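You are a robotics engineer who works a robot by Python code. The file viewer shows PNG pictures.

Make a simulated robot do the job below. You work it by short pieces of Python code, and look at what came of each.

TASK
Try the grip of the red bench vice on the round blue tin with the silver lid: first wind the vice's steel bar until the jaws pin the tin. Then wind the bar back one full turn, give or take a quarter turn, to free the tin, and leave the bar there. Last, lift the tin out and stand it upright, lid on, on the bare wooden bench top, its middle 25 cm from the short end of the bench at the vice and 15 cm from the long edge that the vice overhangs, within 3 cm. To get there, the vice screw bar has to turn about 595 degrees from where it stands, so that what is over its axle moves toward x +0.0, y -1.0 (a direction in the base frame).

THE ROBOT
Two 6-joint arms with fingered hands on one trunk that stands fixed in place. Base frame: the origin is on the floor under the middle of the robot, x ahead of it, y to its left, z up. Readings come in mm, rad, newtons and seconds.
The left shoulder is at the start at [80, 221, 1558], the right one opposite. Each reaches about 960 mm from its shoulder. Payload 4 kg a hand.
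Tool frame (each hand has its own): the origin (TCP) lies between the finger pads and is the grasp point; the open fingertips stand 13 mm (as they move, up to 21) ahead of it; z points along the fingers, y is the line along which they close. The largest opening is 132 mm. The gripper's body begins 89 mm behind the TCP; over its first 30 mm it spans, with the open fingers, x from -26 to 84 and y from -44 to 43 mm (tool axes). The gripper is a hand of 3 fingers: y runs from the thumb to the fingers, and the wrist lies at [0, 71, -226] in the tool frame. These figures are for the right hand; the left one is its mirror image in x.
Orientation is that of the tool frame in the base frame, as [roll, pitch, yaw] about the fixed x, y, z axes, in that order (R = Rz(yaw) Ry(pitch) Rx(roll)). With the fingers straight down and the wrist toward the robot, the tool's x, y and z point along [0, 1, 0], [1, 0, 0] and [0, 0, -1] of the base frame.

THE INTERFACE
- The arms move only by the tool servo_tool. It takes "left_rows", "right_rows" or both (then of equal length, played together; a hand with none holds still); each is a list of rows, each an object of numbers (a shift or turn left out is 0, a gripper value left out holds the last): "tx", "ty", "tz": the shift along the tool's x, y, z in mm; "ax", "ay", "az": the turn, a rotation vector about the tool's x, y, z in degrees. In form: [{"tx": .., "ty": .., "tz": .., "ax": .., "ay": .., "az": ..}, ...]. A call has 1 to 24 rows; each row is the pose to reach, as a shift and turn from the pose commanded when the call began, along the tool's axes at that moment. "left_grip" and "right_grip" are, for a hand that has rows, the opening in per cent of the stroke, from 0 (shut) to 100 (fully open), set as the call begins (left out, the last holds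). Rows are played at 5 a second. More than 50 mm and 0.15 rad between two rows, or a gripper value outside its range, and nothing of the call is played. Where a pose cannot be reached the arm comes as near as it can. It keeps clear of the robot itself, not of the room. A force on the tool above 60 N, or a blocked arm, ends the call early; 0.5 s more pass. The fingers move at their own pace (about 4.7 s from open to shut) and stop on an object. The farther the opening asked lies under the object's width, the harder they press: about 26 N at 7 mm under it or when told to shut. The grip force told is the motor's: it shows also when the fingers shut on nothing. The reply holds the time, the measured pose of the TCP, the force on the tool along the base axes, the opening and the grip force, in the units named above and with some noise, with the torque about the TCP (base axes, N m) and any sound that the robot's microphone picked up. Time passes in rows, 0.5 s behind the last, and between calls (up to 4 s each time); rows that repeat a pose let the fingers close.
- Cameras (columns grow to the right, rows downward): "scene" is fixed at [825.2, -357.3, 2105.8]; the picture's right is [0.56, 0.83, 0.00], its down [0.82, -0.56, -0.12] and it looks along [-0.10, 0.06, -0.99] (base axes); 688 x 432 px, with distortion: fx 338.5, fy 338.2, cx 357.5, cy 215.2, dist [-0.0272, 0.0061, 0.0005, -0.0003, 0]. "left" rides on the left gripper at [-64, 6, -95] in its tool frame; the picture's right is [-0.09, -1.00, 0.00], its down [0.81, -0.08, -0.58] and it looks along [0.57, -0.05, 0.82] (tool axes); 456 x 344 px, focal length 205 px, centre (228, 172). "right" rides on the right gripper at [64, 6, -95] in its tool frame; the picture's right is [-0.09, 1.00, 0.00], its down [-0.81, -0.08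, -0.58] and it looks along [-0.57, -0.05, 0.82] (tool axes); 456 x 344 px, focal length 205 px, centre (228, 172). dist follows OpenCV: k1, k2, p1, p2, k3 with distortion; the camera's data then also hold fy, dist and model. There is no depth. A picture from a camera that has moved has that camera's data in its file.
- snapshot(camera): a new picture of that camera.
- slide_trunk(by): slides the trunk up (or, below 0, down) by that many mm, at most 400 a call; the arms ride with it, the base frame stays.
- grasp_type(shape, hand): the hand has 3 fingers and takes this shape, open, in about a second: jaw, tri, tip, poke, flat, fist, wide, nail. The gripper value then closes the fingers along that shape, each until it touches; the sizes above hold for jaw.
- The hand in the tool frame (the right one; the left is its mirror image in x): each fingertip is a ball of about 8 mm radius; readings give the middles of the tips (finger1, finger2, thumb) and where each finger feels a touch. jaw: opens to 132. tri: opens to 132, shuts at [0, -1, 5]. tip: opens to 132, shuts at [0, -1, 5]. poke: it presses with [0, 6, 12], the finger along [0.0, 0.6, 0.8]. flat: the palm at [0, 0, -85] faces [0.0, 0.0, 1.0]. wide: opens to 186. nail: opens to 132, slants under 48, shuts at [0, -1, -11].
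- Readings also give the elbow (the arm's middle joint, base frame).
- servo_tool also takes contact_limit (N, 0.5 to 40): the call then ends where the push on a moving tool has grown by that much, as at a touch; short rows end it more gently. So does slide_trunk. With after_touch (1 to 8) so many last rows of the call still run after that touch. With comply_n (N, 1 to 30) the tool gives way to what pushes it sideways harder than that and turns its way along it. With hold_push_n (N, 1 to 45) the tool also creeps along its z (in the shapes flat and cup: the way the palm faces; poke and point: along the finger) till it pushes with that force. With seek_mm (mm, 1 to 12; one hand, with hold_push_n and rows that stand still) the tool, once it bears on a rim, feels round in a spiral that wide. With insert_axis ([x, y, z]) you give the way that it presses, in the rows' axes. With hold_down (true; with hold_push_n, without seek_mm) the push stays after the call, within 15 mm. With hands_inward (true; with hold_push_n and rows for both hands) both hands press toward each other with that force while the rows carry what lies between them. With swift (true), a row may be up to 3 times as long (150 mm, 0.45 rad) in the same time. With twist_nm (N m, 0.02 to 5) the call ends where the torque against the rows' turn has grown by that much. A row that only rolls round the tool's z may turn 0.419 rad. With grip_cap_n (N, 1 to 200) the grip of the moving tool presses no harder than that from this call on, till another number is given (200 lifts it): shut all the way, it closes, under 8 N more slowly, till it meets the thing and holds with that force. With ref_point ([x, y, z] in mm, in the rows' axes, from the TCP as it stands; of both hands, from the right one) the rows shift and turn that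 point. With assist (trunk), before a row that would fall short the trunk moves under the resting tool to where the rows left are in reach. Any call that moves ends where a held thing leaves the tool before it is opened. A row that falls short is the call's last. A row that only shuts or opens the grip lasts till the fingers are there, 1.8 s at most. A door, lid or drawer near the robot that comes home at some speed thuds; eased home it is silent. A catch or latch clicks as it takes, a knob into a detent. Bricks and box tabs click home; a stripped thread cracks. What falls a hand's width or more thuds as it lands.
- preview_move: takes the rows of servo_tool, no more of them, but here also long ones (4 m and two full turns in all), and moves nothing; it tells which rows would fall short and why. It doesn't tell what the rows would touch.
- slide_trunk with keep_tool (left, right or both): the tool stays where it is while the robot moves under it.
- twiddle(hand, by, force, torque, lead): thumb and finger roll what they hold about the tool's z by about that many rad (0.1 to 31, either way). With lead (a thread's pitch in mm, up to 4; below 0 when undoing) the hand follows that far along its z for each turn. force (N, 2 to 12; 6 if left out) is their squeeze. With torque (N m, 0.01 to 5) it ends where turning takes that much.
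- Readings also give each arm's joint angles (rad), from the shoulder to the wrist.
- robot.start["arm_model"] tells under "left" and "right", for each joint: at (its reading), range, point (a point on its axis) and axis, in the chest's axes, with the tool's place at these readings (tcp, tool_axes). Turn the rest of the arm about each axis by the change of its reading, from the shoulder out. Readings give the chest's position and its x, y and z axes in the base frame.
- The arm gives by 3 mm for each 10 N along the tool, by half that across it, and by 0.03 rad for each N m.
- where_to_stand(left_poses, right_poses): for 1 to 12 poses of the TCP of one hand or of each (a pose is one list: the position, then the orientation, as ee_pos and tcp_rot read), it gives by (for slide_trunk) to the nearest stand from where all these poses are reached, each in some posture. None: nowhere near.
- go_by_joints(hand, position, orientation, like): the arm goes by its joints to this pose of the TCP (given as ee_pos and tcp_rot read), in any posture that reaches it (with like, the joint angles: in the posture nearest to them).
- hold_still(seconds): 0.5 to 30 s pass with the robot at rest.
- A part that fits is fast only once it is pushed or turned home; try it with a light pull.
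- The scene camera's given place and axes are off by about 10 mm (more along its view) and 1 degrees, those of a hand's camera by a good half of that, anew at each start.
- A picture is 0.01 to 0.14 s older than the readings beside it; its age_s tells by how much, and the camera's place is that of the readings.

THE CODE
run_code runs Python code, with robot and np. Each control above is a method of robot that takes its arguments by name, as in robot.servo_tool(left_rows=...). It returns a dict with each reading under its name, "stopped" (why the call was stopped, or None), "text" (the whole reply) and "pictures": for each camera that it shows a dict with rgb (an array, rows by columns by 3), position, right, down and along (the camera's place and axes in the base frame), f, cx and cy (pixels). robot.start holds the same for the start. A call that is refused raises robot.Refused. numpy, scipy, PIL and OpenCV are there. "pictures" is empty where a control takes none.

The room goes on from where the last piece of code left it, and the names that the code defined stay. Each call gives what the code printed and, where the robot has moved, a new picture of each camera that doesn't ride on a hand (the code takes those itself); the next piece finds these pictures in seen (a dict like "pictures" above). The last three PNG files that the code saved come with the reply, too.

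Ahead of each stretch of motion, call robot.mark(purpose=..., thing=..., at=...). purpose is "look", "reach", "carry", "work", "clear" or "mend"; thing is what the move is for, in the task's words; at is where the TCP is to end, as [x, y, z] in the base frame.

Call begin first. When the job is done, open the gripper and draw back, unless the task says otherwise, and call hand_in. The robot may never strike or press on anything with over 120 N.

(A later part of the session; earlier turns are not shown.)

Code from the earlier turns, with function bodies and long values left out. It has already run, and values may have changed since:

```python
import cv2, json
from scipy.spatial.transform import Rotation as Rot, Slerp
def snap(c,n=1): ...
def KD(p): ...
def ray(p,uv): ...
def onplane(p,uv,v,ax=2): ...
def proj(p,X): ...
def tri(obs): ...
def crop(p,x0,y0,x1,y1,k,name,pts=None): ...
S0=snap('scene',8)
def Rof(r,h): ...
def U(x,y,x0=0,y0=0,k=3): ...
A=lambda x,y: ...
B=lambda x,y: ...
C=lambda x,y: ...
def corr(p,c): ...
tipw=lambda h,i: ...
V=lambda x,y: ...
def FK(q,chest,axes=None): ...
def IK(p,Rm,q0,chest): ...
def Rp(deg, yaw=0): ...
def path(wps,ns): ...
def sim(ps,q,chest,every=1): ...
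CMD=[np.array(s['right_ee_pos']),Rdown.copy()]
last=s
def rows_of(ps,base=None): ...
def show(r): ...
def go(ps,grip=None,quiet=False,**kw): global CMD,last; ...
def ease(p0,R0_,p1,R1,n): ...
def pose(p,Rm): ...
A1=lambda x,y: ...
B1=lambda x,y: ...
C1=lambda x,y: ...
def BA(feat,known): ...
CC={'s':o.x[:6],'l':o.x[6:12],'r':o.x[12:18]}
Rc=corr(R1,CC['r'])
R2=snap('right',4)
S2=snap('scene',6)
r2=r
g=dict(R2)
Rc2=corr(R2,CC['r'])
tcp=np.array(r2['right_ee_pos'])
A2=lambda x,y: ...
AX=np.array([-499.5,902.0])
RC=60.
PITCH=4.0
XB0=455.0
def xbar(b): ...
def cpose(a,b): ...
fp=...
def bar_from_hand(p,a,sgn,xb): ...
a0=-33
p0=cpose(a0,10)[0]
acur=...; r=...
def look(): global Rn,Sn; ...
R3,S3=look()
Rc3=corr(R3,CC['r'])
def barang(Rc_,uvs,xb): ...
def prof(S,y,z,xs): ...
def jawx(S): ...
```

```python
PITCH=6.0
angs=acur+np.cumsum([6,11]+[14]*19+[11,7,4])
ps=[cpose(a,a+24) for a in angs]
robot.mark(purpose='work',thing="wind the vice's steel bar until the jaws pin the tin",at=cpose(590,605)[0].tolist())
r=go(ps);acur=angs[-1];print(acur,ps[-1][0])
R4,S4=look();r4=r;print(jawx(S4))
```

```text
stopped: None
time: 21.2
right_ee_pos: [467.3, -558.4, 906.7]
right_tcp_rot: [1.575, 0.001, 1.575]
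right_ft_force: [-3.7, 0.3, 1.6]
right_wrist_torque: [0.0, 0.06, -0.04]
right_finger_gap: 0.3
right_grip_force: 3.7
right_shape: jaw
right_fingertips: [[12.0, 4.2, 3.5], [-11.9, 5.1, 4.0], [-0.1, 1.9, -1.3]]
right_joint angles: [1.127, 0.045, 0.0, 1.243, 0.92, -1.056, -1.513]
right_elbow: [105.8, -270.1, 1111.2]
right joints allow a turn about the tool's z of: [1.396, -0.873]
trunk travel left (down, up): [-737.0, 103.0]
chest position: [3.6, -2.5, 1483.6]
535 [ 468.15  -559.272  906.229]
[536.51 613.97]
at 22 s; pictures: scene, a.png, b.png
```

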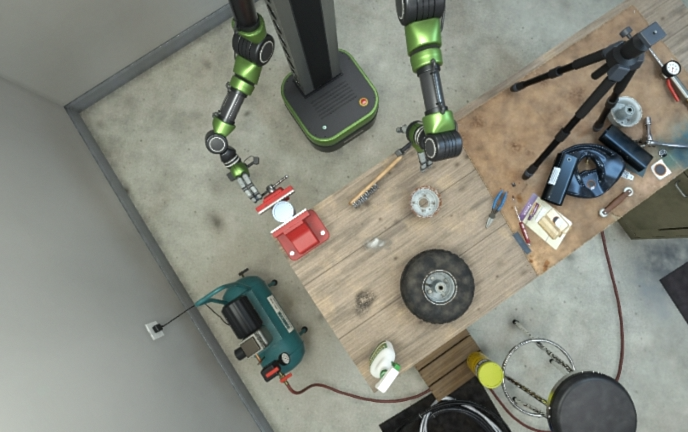

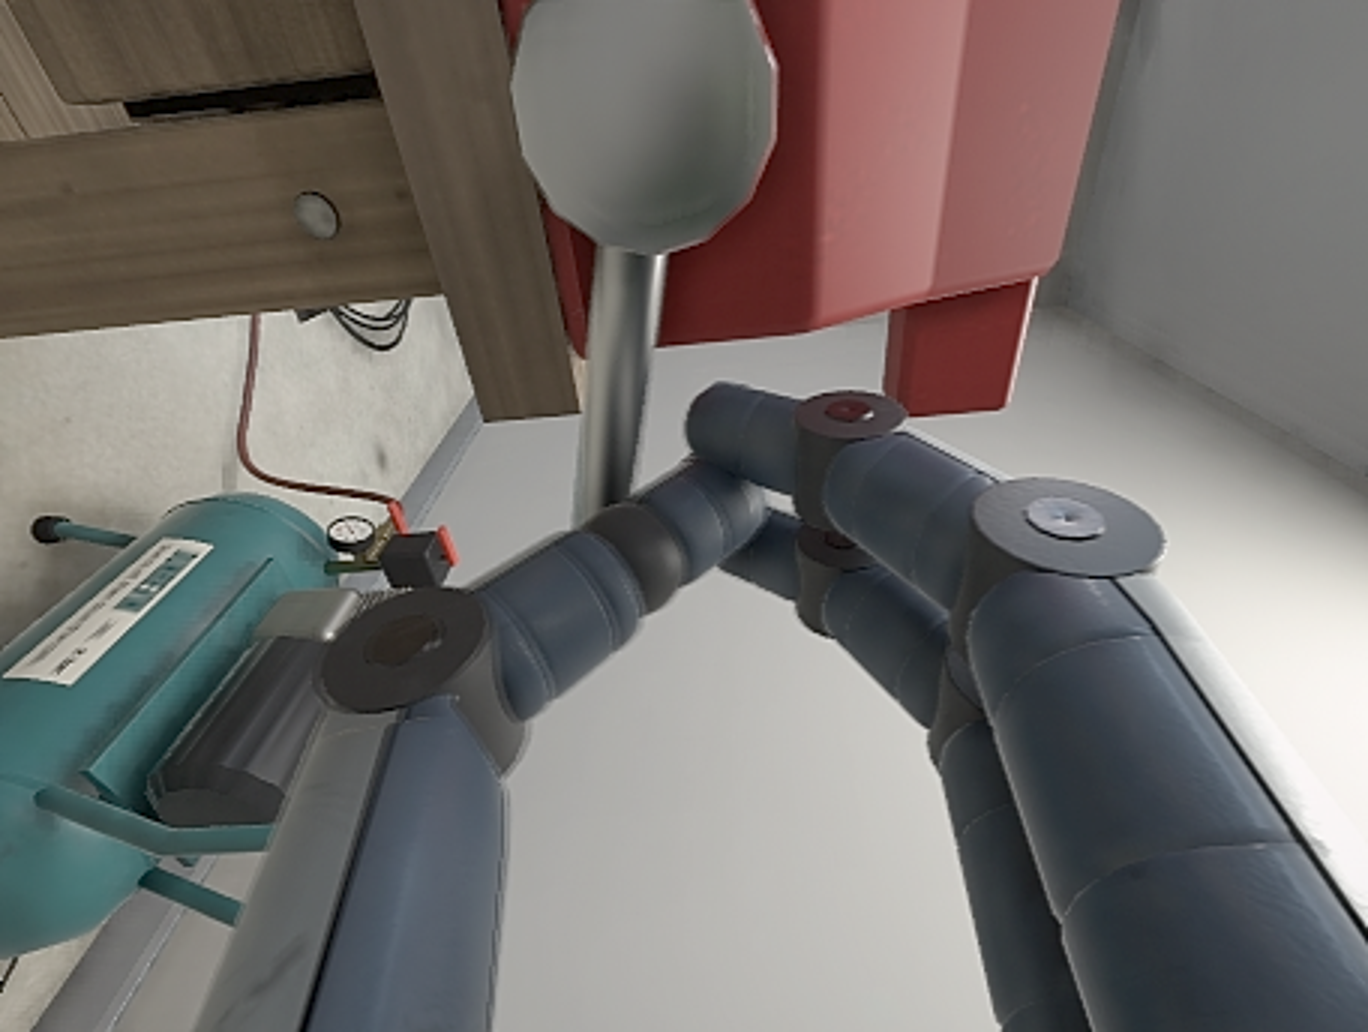

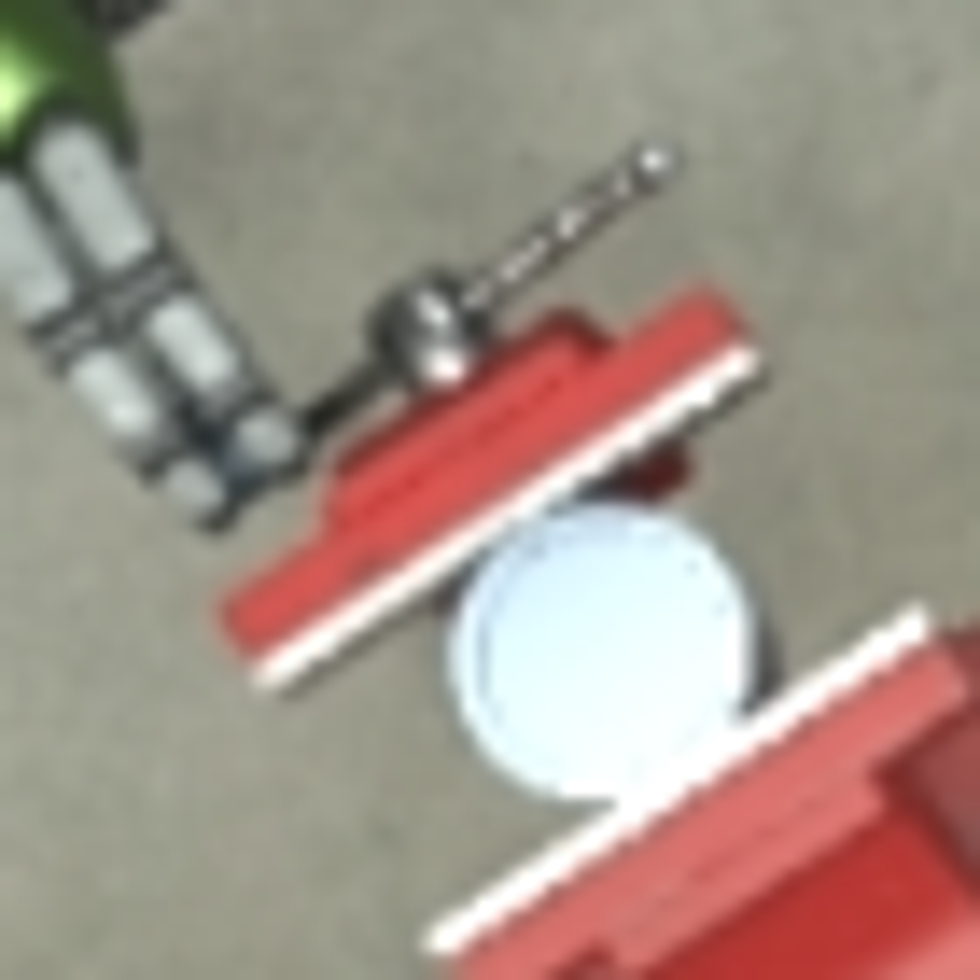

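```python
print(barang(corr(R4,CC['r']),[U(605,490),U(630,260)],xbar(558)))
angs=acur+np.cumsum([3]*24)
ps=[cpose(a,a+22) for a in angs]
r=go(ps,contact_limit=7)
def hand_ang(r,near):
    p=r['right_ee_pos'];a=np.degrees(np.arctan2(p[2]-AX[1]+1,p[1]-AX[0]));return a+360*round((near-a)/360)
def axle_torque(r):
    p=np.array(r['right_ee_pos'])-[0,*AX];return np.cross(p/1000,r['right_ft_force'])[0]+r['right_wrist_torque'][0]
acur=hand_ang(r,580);print(acur,axle_torque(r))
R5,S5=look();r5=r;print(jawx(S5))
```

```text
[(array([ 464.1, -553.6,  889.8]), np.float64(192.7), np.float64(55.5)), (array([ 464.1, -517. ,  899.5]), np.float64(188.3), np.float64(17.7))]
stopped: None
time: 27.0
right_ee_pos: [470.3, -526.3, 845.3]
right_tcp_rot: [1.574, -0.001, 1.573]
right_ft_force: [0.4, -5.2, 1.9]
right_wrist_torque: [0.1, -0.04, 0.03]
right_finger_gap: 0.3
right_grip_force: 2.9
right_shape: jaw
right_fingertips: [[12.2, 5.9, 6.2], [-12.6, 3.9, 5.4], [0.6, 1.1, -1.4]]
right_touch: [[14.3, 11.4, -1.0], -, -]
right_joint angles: [1.079, 0.056, 0.0, 1.033, 1.033, -0.906, -1.681]
right_elbow: [107.2, -275.0, 1110.3]
right joints allow a turn about the tool's z of: [1.047, -0.698]
trunk travel left (down, up): [-737.0, 103.0]
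chest position: [2.5, -4.0, 1483.1]
604.3055123364812 -0.24576000000000012
[537.64 613.97]
at 27 s; pictures: scene, a.png, b.png
```

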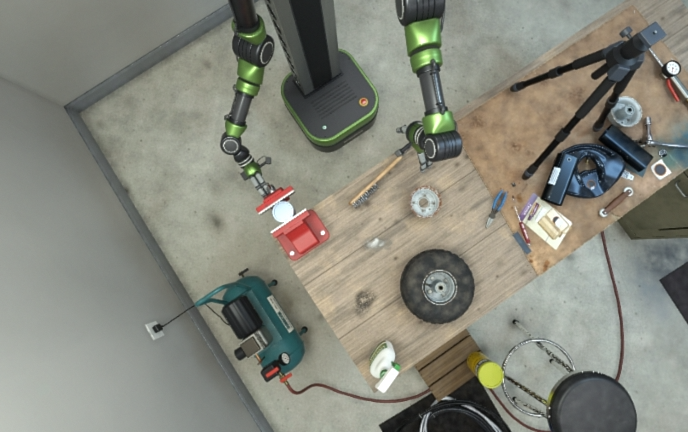

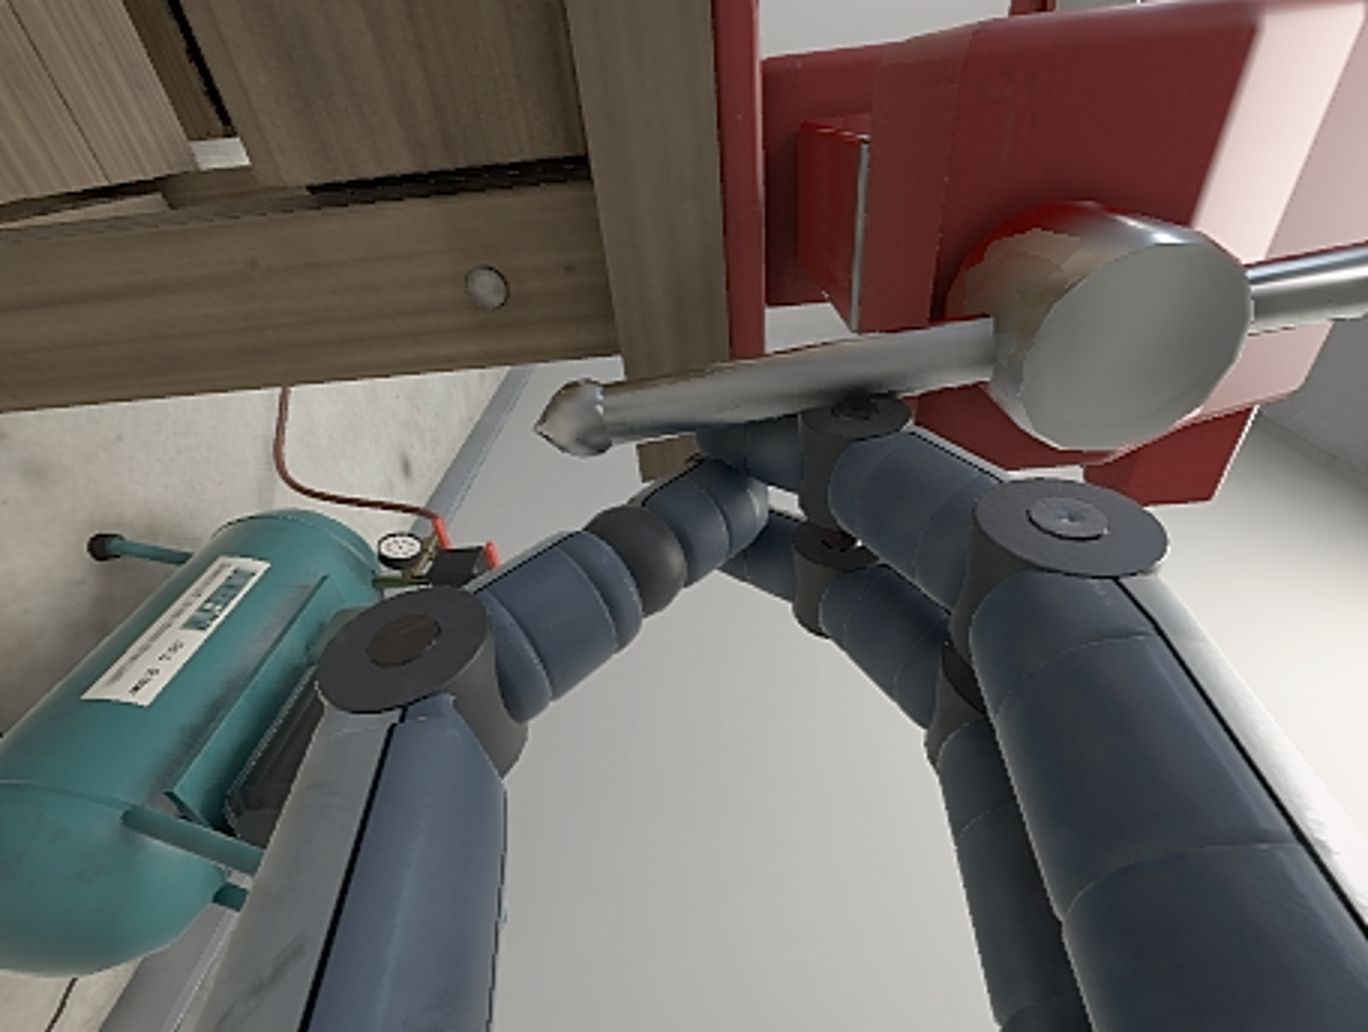

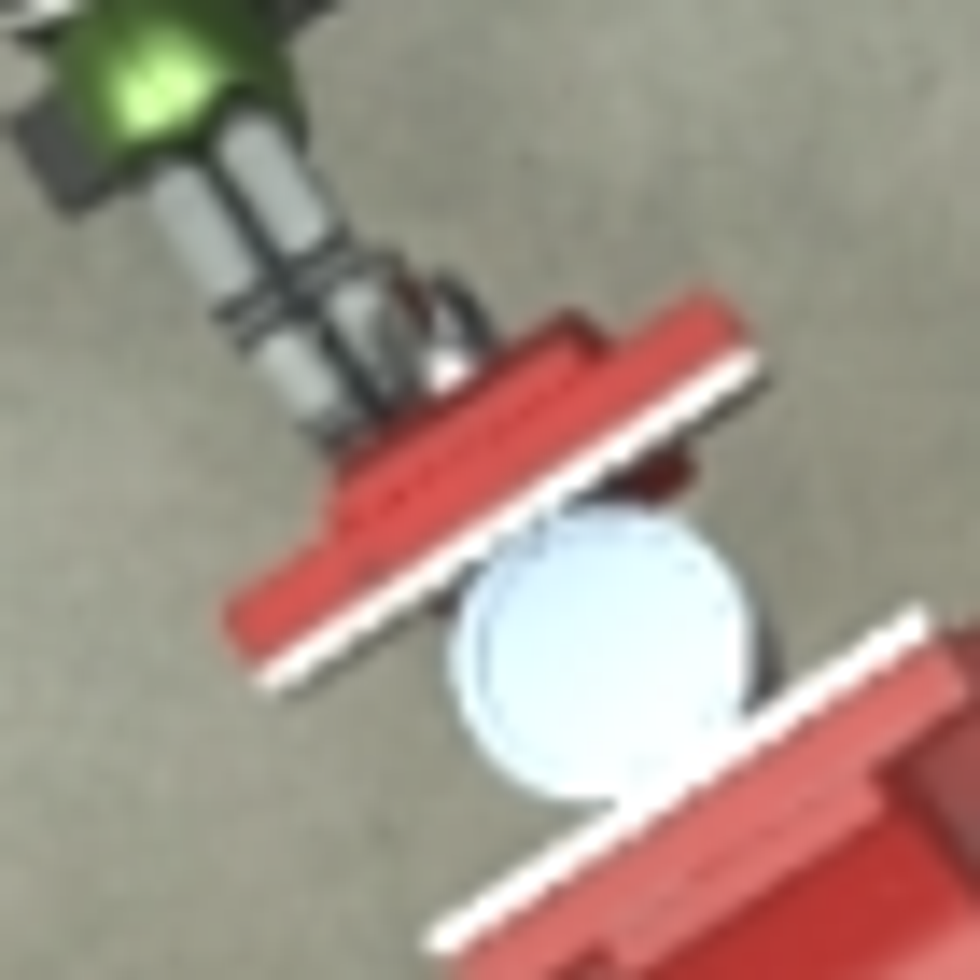

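```python
print(barang(corr(R5,CC['r']),[U(578,417),U(1360,282)],xbar(623)))
acur=607
angs=acur+np.array([2,4,6,7,7,7,7])
ps=[cpose(a,a+18) for a in angs]
r=go(ps,contact_limit=4)
print(hand_ang(r,610),axle_torque(r))
R6,S6=look();r6=r;print(jawx(S6))
```

```text
[(array([ 465.2, -506.4,  828.8]), np.float64(264.6), np.float64(73.5)), (array([ 465.2, -496.3,  938.4]), np.float64(85.0), np.float64(36.6))]
stopped: stopped in row 4 (right hand): the force on the tool changed by as much as was asked; the commanded pose now lies on the row's line, as far along as the tool got
time: 28.2
right_ee_pos: [469.8, -524.6, 846.4]
right_tcp_rot: [1.573, -0.001, 1.575]
right_ft_force: [0.8, -4.3, 0.8]
right_wrist_torque: [0.1, 0.04, -0.03]
right_finger_gap: 0.3
right_grip_force: 25.8
right_shape: jaw
right_fingertips: [[12.0, 2.7, 3.7], [-11.9, 1.4, 3.0], [0.2, 3.1, -1.8]]
right_joint angles: [1.079, 0.054, 0.0, 1.035, 1.033, -0.906, -1.681]
right_elbow: [108.8, -272.7, 1113.9]
right joints allow a turn about the tool's z of: [1.047, -0.698]
trunk travel left (down, up): [-736.0, 104.0]
chest position: [4.5, -2.1, 1483.0]
stopped in row 4 (right hand): the force on the tool changed by as much as was asked; the commanded pose now lies on the row's line, as far along as the tool got
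605.3114289996095 -0.1591600000000001
[537.69 613.97]
at 28 s; pictures: scene, a.png, b.png
```

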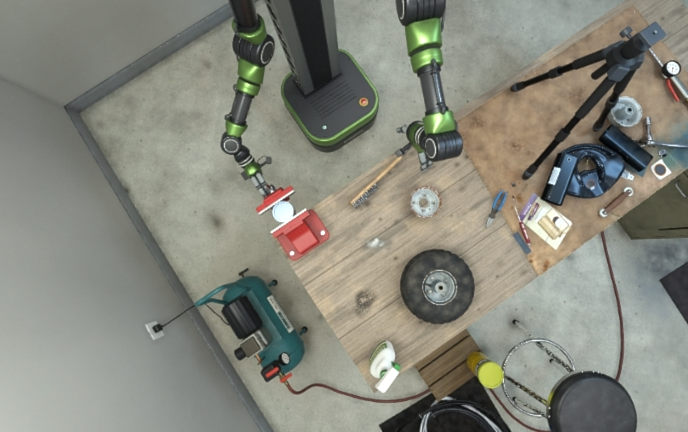

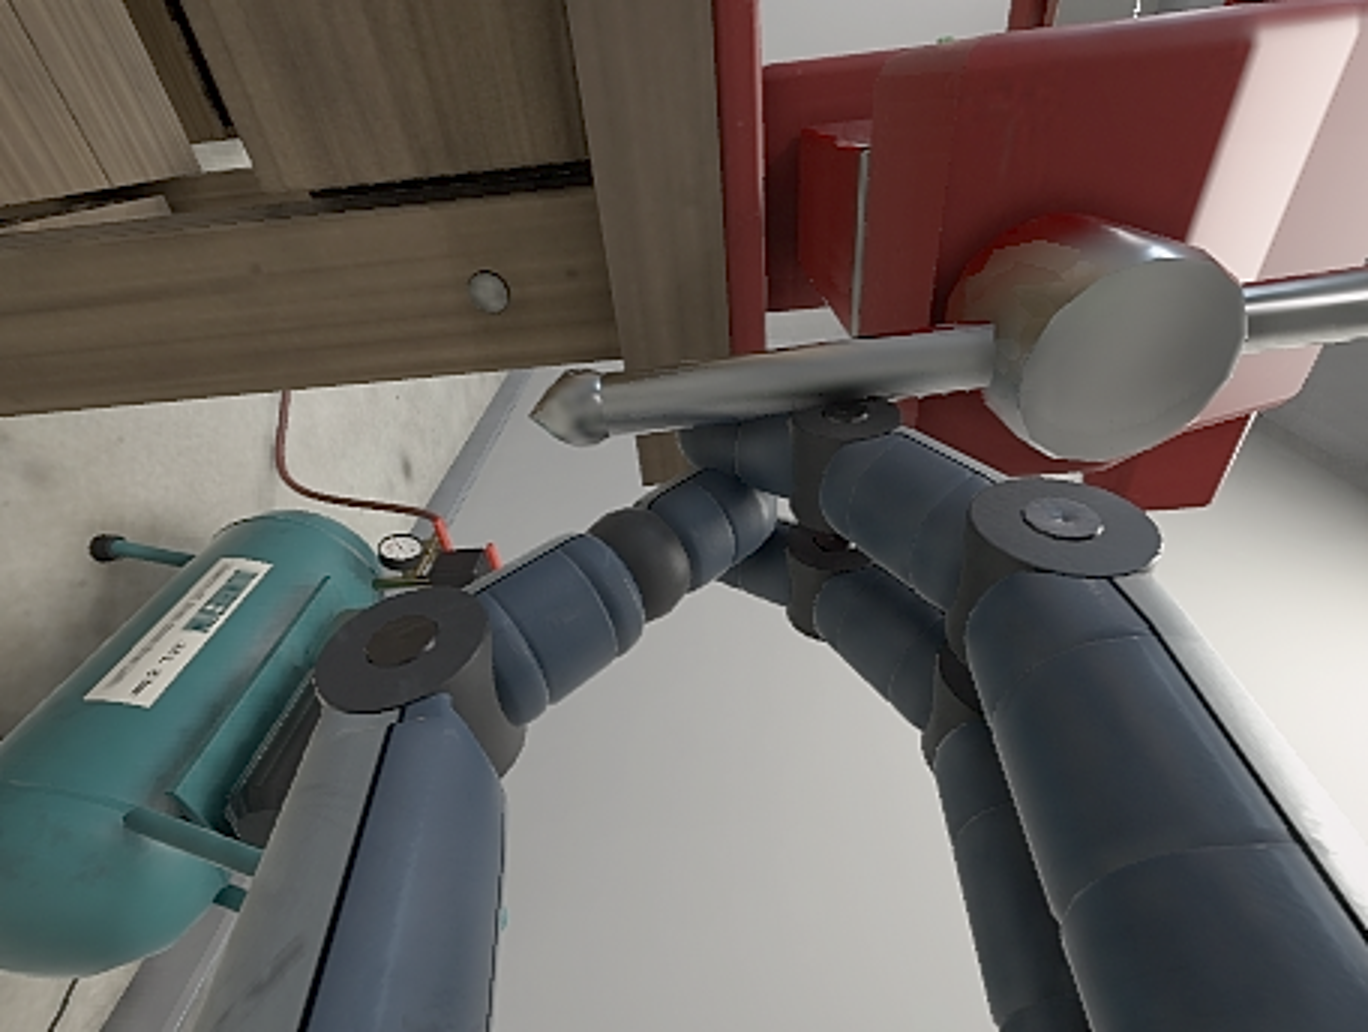

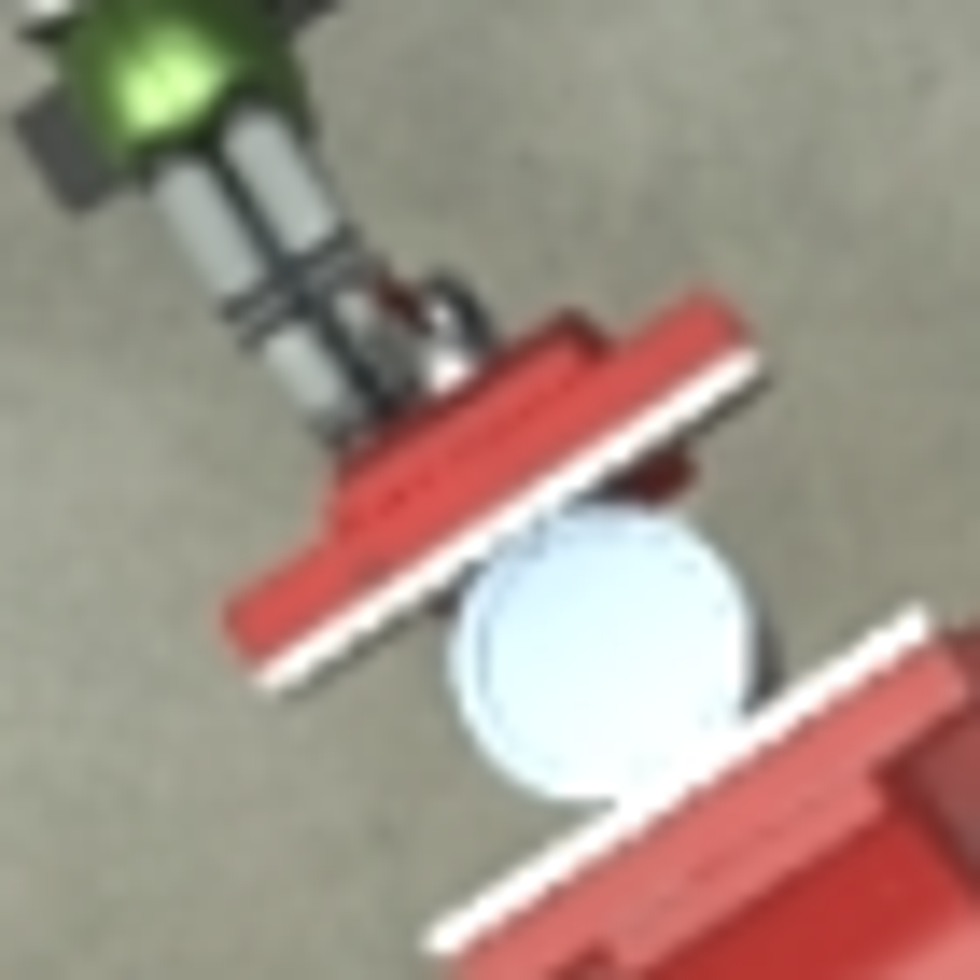

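```python
print(barang(corr(R6,CC['r']),[U(573,407),U(1360,303)],xbar(627)))
CMD=[cpose(605.4,627)[0],Rp(90)]
robot.mark(purpose='work',thing="wind the vice's bar back one full turn to free the tin",at=cpose(106,267)[0].tolist())
angs=605.4-np.cumsum([6,12,16,16,16,16,16,15,12,7,3])
r=go([cpose(a,627) for a in angs]);print(angs[-1])
if not r['stopped'] and np.linalg.norm(r['right_ft_force'])<8:
    st=np.array([5,10,14]+[17]*18+[14,9,4],float);st*=(angs[-1]-106)/st.sum()
    angs=angs[-1]-np.cumsum(st)
    r=go([cpose(a,min(627,a+161)) for a in angs]);print(angs[-1],axle_torque(r))
R7,S7=look();r7=r;print(jawx(S7))
```

```text
[(array([ 465.3, -503.2,  827.4]), np.float64(267.2), np.float64(74.7)), (array([ 465.3, -497.6,  941. ]), np.float64(87.2), np.float64(39.0))]
stopped: None
time: 31.1
right_ee_pos: [468.8, -520.3, 955.8]
right_tcp_rot: [1.574, 0.001, 1.571]
right_ft_force: [-0.1, -1.5, 0.2]
right_wrist_torque: [0.02, -0.01, -0.01]
right_finger_gap: 0.4
right_grip_force: 25.4
right_shape: jaw
right_fingertips: [[11.9, 2.3, 3.5], [-12.0, 3.4, 5.2], [-0.5, -8.1, 2.0]]
right_touch: [[13.7, 5.4, 0.3], -, -]
right_joint angles: [1.075, -0.091, 0.0, 1.543, 0.846, -1.119, -1.335]
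right_elbow: [81.1, -225.8, 1108.4]
right joints allow a turn about the tool's z of: [4.712, -1.047]
trunk travel left (down, up): [-736.0, 104.0]
chest position: [4.5, -2.4, 1483.0]
470.4
stopped: None
time: 36.5
right_ee_pos: [464.0, -513.7, 957.5]
right_tcp_rot: [1.575, 0.001, 1.572]
right_ft_force: [0.5, -1.4, -0.2]
right_wrist_torque: [0.01, 0.0, -0.03]
right_finger_gap: 0.4
right_grip_force: 2.7
right_shape: jaw
right_fingertips: [[12.5, 1.5, 2.0], [-11.6, -0.1, 3.5], [0.0, -3.3, 0.1]]
right_joint angles: [1.082, -0.115, 0.0, 1.573, 0.846, -1.126, -1.335]
right_elbow: [75.7, -217.9, 1105.4]
right joints allow a turn about the tool's z of: [4.712, -1.047]
trunk travel left (down, up): [-736.0, 104.0]
chest position: [4.6, -2.2, 1483.0]
106.00000000000006 0.09054
[531.65 613.99]
at 37 s; pictures: scene, a.png, b.png
```

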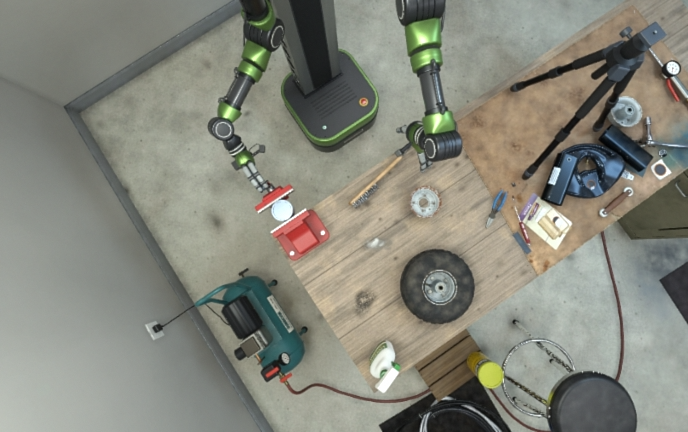

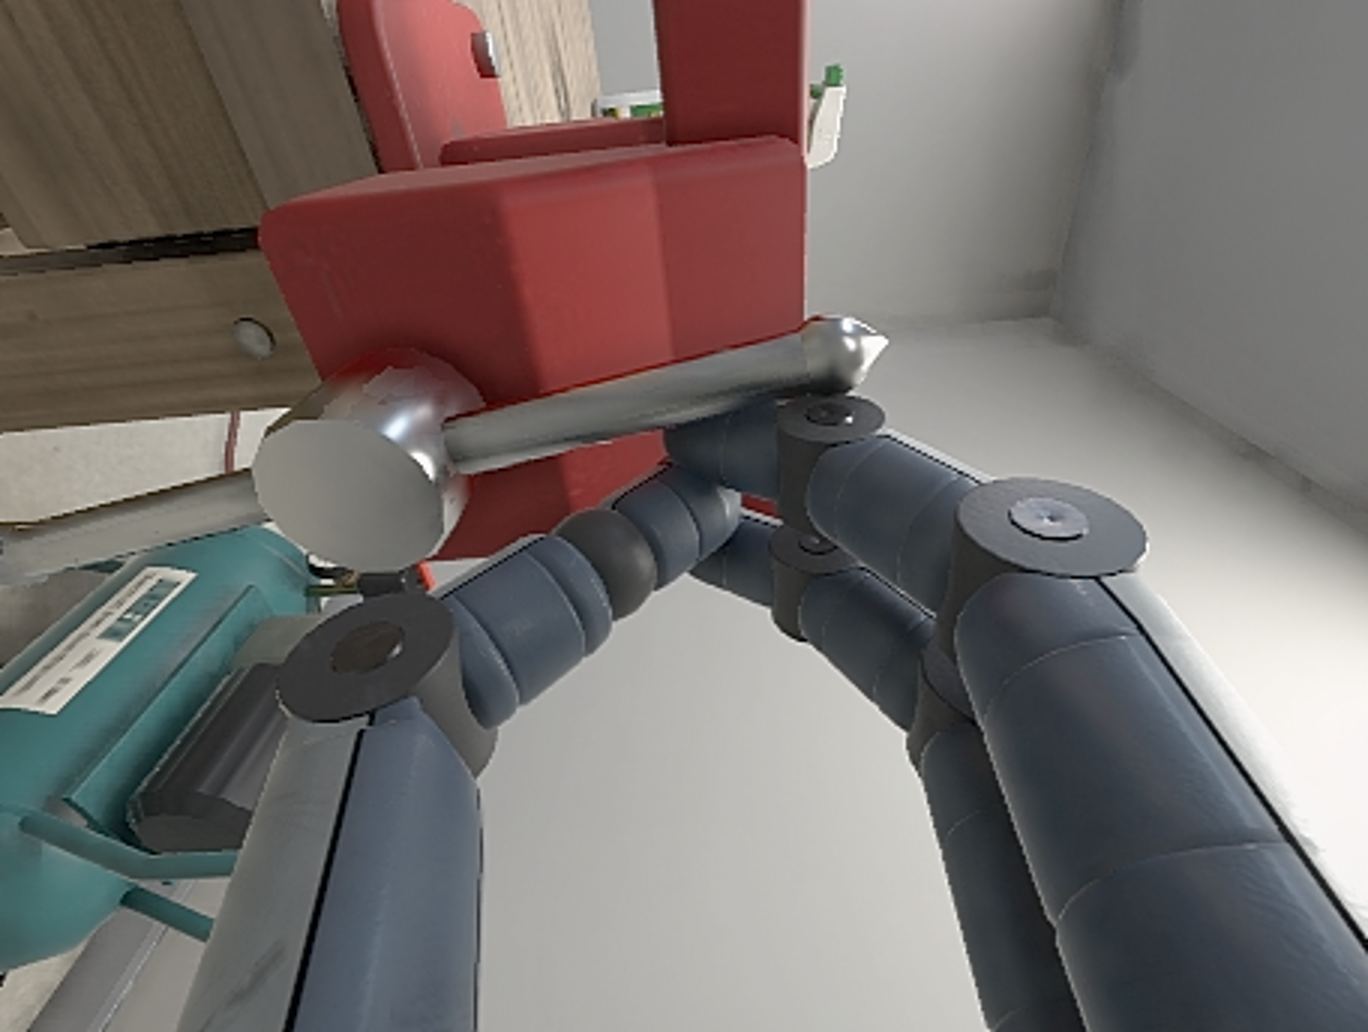

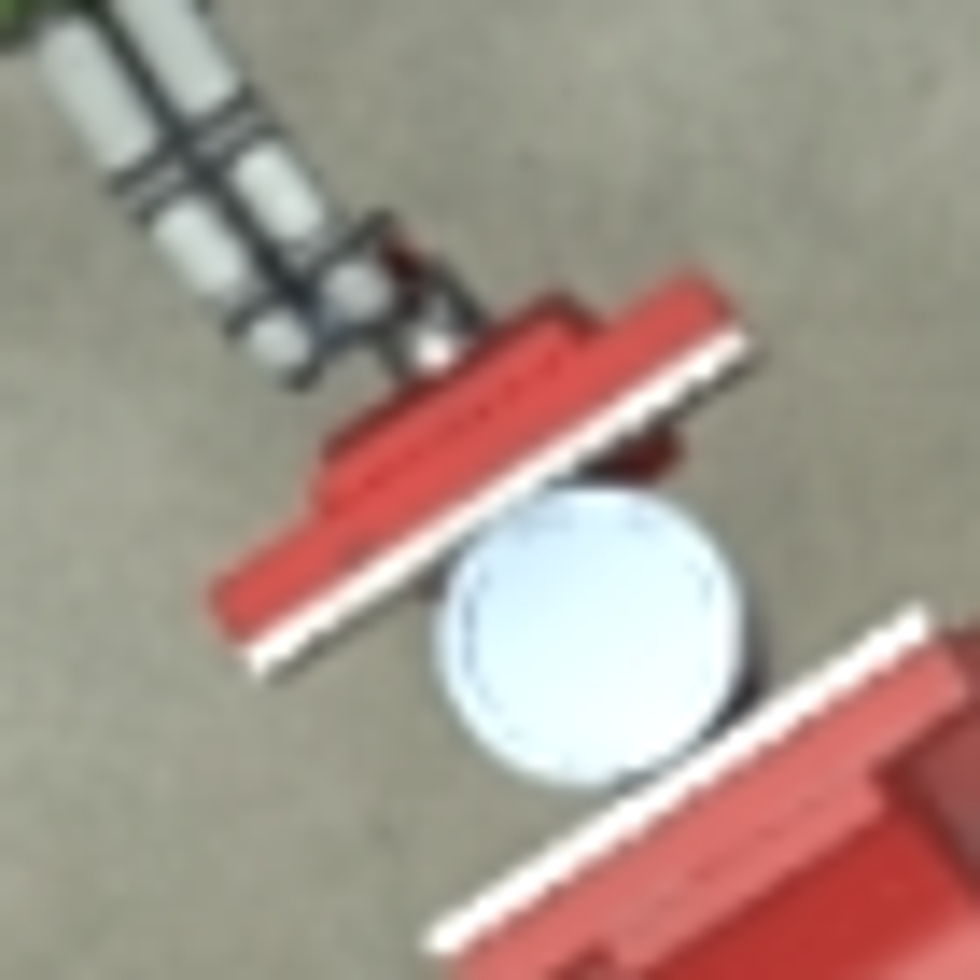

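```python
print(barang(corr(R7,CC['r']),[U(838,355),U(20,548)],xbar(265)))
Sc=corr(S7,CC['s'])
print([onplane(Sc,V(*uv),978).round(1) for uv in [(589,636),(434,636),(744,636),(589,484),(589,788)]])
from scipy.interpolate import CubicSpline, PchipInterpolator
TIN=np.array([570.5,-499.5])
def smooth(u): u=np.clip(u,0,1);return u*u*(3-2*u)
p0=CMD[0].copy();print(p0)
ks=[0,3,7,13,19,24]
W=np.array([p0,[437,-526,968],[436,-530,1025],[490,-520,1075],[556,-503,1060],[TIN[0],TIN[1],1022]])
sp=CubicSpline(ks,W,bc_type=((1,[-7,-4,0]),(1,[0,0,-4])))
sl=Slerp([0,1],Rot.from_matrix([Rp(90),Rp(0,90)]))
def uu(k): u=np.clip((k-3)/20,0,1);return float(min(1,.5*u+.5*smooth(u)))
ps=[(sp(k),sl(uu(k)).as_matrix()) for k in range(1,25)]
def handpts(gap):
    h=gap/2+8
    out=[]
    for x,sg in ((12,1),(-12,1),(0,-1)):
        ch=[[x,sg*h,4.5],[x,sg*(h*.85+16),-15],[x,sg*(h*.55+34),-44],[x,sg*30,-89]]
        for a,b in zip(ch[:-1],ch[1:]): out+=list(np.linspace(a,b,6))
    out+=[[74,6,-95],[74,6,-115],[-40,0,-120],[0,40,-138],[0,-40,-138]]
    return np.array(out)
boxes={'bar':([452,-505,820],[467,-485,986]),'hub':([446,-515,887],[483,-484,917]),'mj':([483,-537,880],[535,-463,950]),'mj2':([495,-572,950],[535,-428,980]),'fj':([610,-572,860],[720,-428,980]),'tin':([536,-535,916],[606,-464,978])}
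def clear(p,Rm,gap):
    Wp=p+handpts(gap)@Rm.T
    return {n:round(float(np.linalg.norm(np.maximum(0,np.maximum(np.array(a)-Wp,Wp-np.array(b))),axis=1).min()-9)) for n,(a,b) in boxes.items()}
for k,(p,Rm) in enumerate(ps): print(k,p.round(),clear(p,Rm,min(102,28*(.2*(k+1)+.35))))
ch=np.array(last['chest position'])
ps2=ease(ps[-1][0],Rp(0,90),[*TIN,948],Rp(0,90),4)
q=sim(ps+ps2,last['right_joint angles'],ch,3)
print(robot.preview_move(right_rows=rows_of(ps))['text'])
for yaw in (135,160):
    q2=sim(path([([*TIN,1040],Rp(0,90)),([752,-350,1000],Rp(0,yaw))],[4]),q,ch)
    sim([(np.array([752,-350,880]),Rp(0,yaw))],q2,ch+[0,0,-90])
```

```text
[(array([ 459.2, -487.4,  979.5]), np.float64(81.2), np.float64(78.5)), (array([ 459.2, -511. ,  831.4]), np.float64(260.8), np.float64(71.5))]
[array([ 571.7, -499.4,  978. ]), array([ 550.7, -530.5,  978. ]), array([ 592.7, -468.4,  978. ]), array([ 540.6, -479.4,  978. ]), array([ 602.6, -519.3,  978. ])]
[ 463.283 -516.038  958.676]
0 [ 455. -520.  959.] {'bar': -6, 'hub': 6, 'mj': 15, 'mj2': 27, 'fj': 142, 'tin': 68}
1 [ 445. -523.  962.] {'bar': -2, 'hub': 12, 'mj': 24, 'mj2': 36, 'fj': 151, 'tin': 77}
2 [ 437. -526.  968.] {'bar': 5, 'hub': 20, 'mj': 32, 'mj2': 45, 'fj': 160, 'tin': 86}
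3 [ 432. -528.  979.] {'bar': 15, 'hub': 31, 'mj': 38, 'mj2': 50, 'fj': 165, 'tin': 91}
4 [ 431. -529.  993.] {'bar': 23, 'hub': 44, 'mj': 43, 'mj2': 53, 'fj': 168, 'tin': 94}
5 [ 432. -530. 1009.] {'bar': 25, 'hub': 57, 'mj': 49, 'mj2': 53, 'fj': 168, 'tin': 94}
6 [ 436. -530. 1025.] {'bar': 27, 'hub': 70, 'mj': 55, 'mj2': 52, 'fj': 166, 'tin': 93}
7 [ 442. -529. 1039.] {'bar': 31, 'hub': 81, 'mj': 61, 'mj2': 52, 'fj': 164, 'tin': 92}
8 [ 449. -528. 1050.] {'bar': 37, 'hub': 91, 'mj': 66, 'mj2': 53, 'fj': 161, 'tin': 90}
9 [ 458. -527. 1059.] {'bar': 43, 'hub': 100, 'mj': 71, 'mj2': 53, 'fj': 157, 'tin': 88}
10 [ 467. -525. 1066.] {'bar': 50, 'hub': 107, 'mj': 74, 'mj2': 53, 'fj': 151, 'tin': 85}
11 [ 478. -523. 1072.] {'bar': 56, 'hub': 113, 'mj': 78, 'mj2': 53, 'fj': 145, 'tin': 82}
12 [ 490. -520. 1075.] {'bar': 62, 'hub': 118, 'mj': 82, 'mj2': 53, 'fj': 137, 'tin': 78}
13 [ 502. -517. 1077.] {'bar': 69, 'hub': 123, 'mj': 85, 'mj2': 54, 'fj': 128, 'tin': 74}
14 [ 515. -514. 1077.] {'bar': 76, 'hub': 127, 'mj': 88, 'mj2': 56, 'fj': 119, 'tin': 70}
15 [ 527. -511. 1075.] {'bar': 84, 'hub': 131, 'mj': 90, 'mj2': 58, 'fj': 109, 'tin': 67}
16 [ 538. -508. 1072.] {'bar': 92, 'hub': 135, 'mj': 91, 'mj2': 58, 'fj': 100, 'tin': 65}
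17 [ 548. -505. 1067.] {'bar': 98, 'hub': 138, 'mj': 90, 'mj2': 58, 'fj': 90, 'tin': 64}
18 [ 556. -503. 1060.] {'bar': 104, 'hub': 140, 'mj': 88, 'mj2': 56, 'fj': 81, 'tin': 61}
19 [ 562. -501. 1052.] {'bar': 108, 'hub': 140, 'mj': 86, 'mj2': 54, 'fj': 72, 'tin': 57}
20 [ 566. -500. 1043.] {'bar': 108, 'hub': 139, 'mj': 82, 'mj2': 51, 'fj': 61, 'tin': 52}
21 [ 569. -500. 1035.] {'bar': 103, 'hub': 135, 'mj': 78, 'mj2': 48, 'fj': 50, 'tin': 46}
22 [ 570. -500. 1027.] {'bar': 99, 'hub': 128, 'mj': 71, 'mj2': 40, 'fj': 42, 'tin': 42}
23 [ 570. -500. 1022.] {'bar': 98, 'hub': 124, 'mj': 66, 'mj2': 35, 'fj': 38, 'tin': 37}
0 [ 455. -520.  959.] [ 1.11 -0.1   0.    1.56  0.85 -1.15 -1.35] 0.0 elbow [  80. -219. 1106.]
3 [ 432. -528.  979.] [ 1.18 -0.11  0.    1.65  0.81 -1.27 -1.37] 0.0 elbow [  79. -218. 1106.]
6 [ 436. -530. 1025.] [ 1.15 -0.04  0.    1.81  0.62 -1.47 -1.38] 0.0 elbow [  89. -240. 1107.]
9 [ 458. -527. 1059.] [ 1.03  0.08  0.    1.9   0.39 -1.66 -1.45] 0.0 elbow [ 116. -279. 1113.]
12 [ 490. -520. 1075.] [ 0.86  0.23  0.    1.89  0.11 -1.79 -1.62] 0.0 elbow [ 160. -312. 1126.]
15 [ 527. -511. 1075.] [ 0.67  0.35  0.    1.79 -0.18 -1.81 -1.82] 0.0 elbow [ 210. -323. 1144.]
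18 [ 556. -503. 1060.] [ 0.52  0.43  0.    1.65 -0.43 -1.75 -1.99] 0.0 elbow [ 247. -315. 1159.]
21 [ 569. -500. 1035.] [ 0.42  0.46  0.    1.52 -0.6  -1.64 -2.09] 0.0 elbow [ 263. -302. 1163.]
24 [ 570. -500. 1007.] [ 0.4   0.45  0.    1.44 -0.63 -1.57 -2.08] 0.0 elbow [ 261. -297. 1161.]
27 [ 570. -500.  948.] [ 0.4   0.42  0.    1.31 -0.64 -1.44 -1.98] 0.0 elbow [ 254. -294. 1157.]
every row is in reach
right fingertips at the last pose, as now bent (base frame): [[558.0, -497.0, 1017.0], [582.0, -498.0, 1017.0], [570.0, -502.0, 1020.0]]
0 [ 616. -462. 1030.] [ 0.32  0.51  0.    1.41 -0.59 -1.54 -2.18] 0.0 elbow [ 285. -288. 1174.]
1 [ 661. -425. 1020.] [ 0.25  0.56  0.    1.29 -0.55 -1.42 -2.25] 0.0 elbow [ 305. -277. 1186.]
2 [ 707. -387. 1010.] [ 0.18  0.64  0.    1.13 -0.5  -1.28 -2.32] 0.0 elbow [ 330. -266. 1205.]
3 [ 752. -350. 1000.] [ 0.13  0.75  0.    0.91 -0.45 -1.11 -2.4 ] 0.0 elbow [ 361. -256. 1234.]
0 [ 752 -350  880] [ 0.13  0.76  0.    0.81 -0.48 -1.03 -2.35] 0.0 elbow [ 363. -257. 1147.]
0 [ 616. -462. 1030.] [ 0.33  0.49  0.    1.44 -0.55 -1.49 -2.28] 0.0 elbow [ 279. -288. 1170.]
1 [ 661. -425. 1020.] [ 0.26  0.53  0.    1.35 -0.44 -1.33 -2.46] 0.0 elbow [ 295. -279. 1179.]
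2 [ 707. -387. 1010.] [ 0.21  0.6   0.    1.21 -0.3  -1.17 -2.67] 0.0 elbow [ 317. -272. 1194.]
3 [ 752. -350. 1000.] [ 0.17  0.7   0.    1.   -0.13 -1.01 -2.93] 0.0 elbow [ 347. -267. 1220.]
0 [ 752 -350  880] [ 0.17  0.7   0.    0.9  -0.14 -0.92 -2.92] 0.0 elbow [ 347. -267. 1131.]
at 37 s; pictures: scene
```

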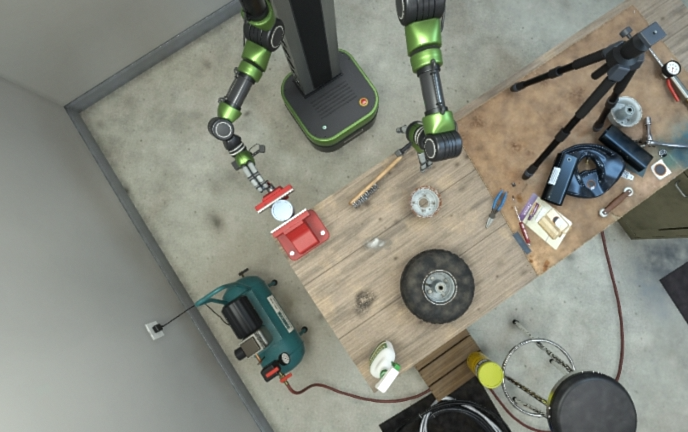

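```python
TIN=np.array([571.,-499.5])
W=np.array([p0,[439,-531,968],[440,-533,1018],[492,-521,1060],[556,-503,1050],[TIN[0],TIN[1],1018]])
sp=CubicSpline(ks,W,bc_type=((1,[-6,-7,0]),(1,[0,0,-4])))
ps=[(sp(k),sl(uu(k)).as_matrix()) for k in range(1,25)]
print([min(clear(p,Rm,min(102,28*(.2*(k+1)+.35))).values()) for k,(p,Rm) in enumerate(ps)])
robot.mark(purpose='reach',thing="the round blue tin",at=[*map(float,TIN),948.])
r=go(ps,grip=78)
R8,S8=look();r8=r
Rc8=corr(R8,CC['r'])
th=np.radians(np.arange(0,360,20))
crop(R8,0,0,456,344,3,'a.png',proj(Rc8,np.c_[TIN[0]+36*np.cos(th),TIN[1]+36*np.sin(th),978+0*th]))
```

```text
[-4, 1, 8, 16, 25, 27, 27, 29, 32, 37, 40, 39, 38, 39, 42, 44, 45, 46, 46, 46, 46, 42, 36, 32]
stopped: None
time: 41.8
right_ee_pos: [572.0, -497.5, 1017.1]
right_tcp_rot: [3.137, 0.001, 3.141]
right_ft_force: [0.9, 0.4, -0.8]
right_wrist_torque: [0.02, 0.0, -0.03]
right_finger_gap: 103.4
right_grip_force: 0.0
right_shape: jaw
right_fingertips: [[12.3, 60.3, 4.9], [-12.1, 60.5, 6.7], [0.2, -60.1, 3.7]]
right_joint angles: [0.4, 0.445, 0.0, 1.485, -0.632, -1.606, -2.096]
right_elbow: [260.2, -296.3, 1159.8]
right joints allow a turn about the tool's z of: [0.698, -0.873]
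trunk travel left (down, up): [-736.0, 104.0]
chest position: [5.1, -0.7, 1483.5]
at 42 s; pictures: scene, b.png, a.png
```

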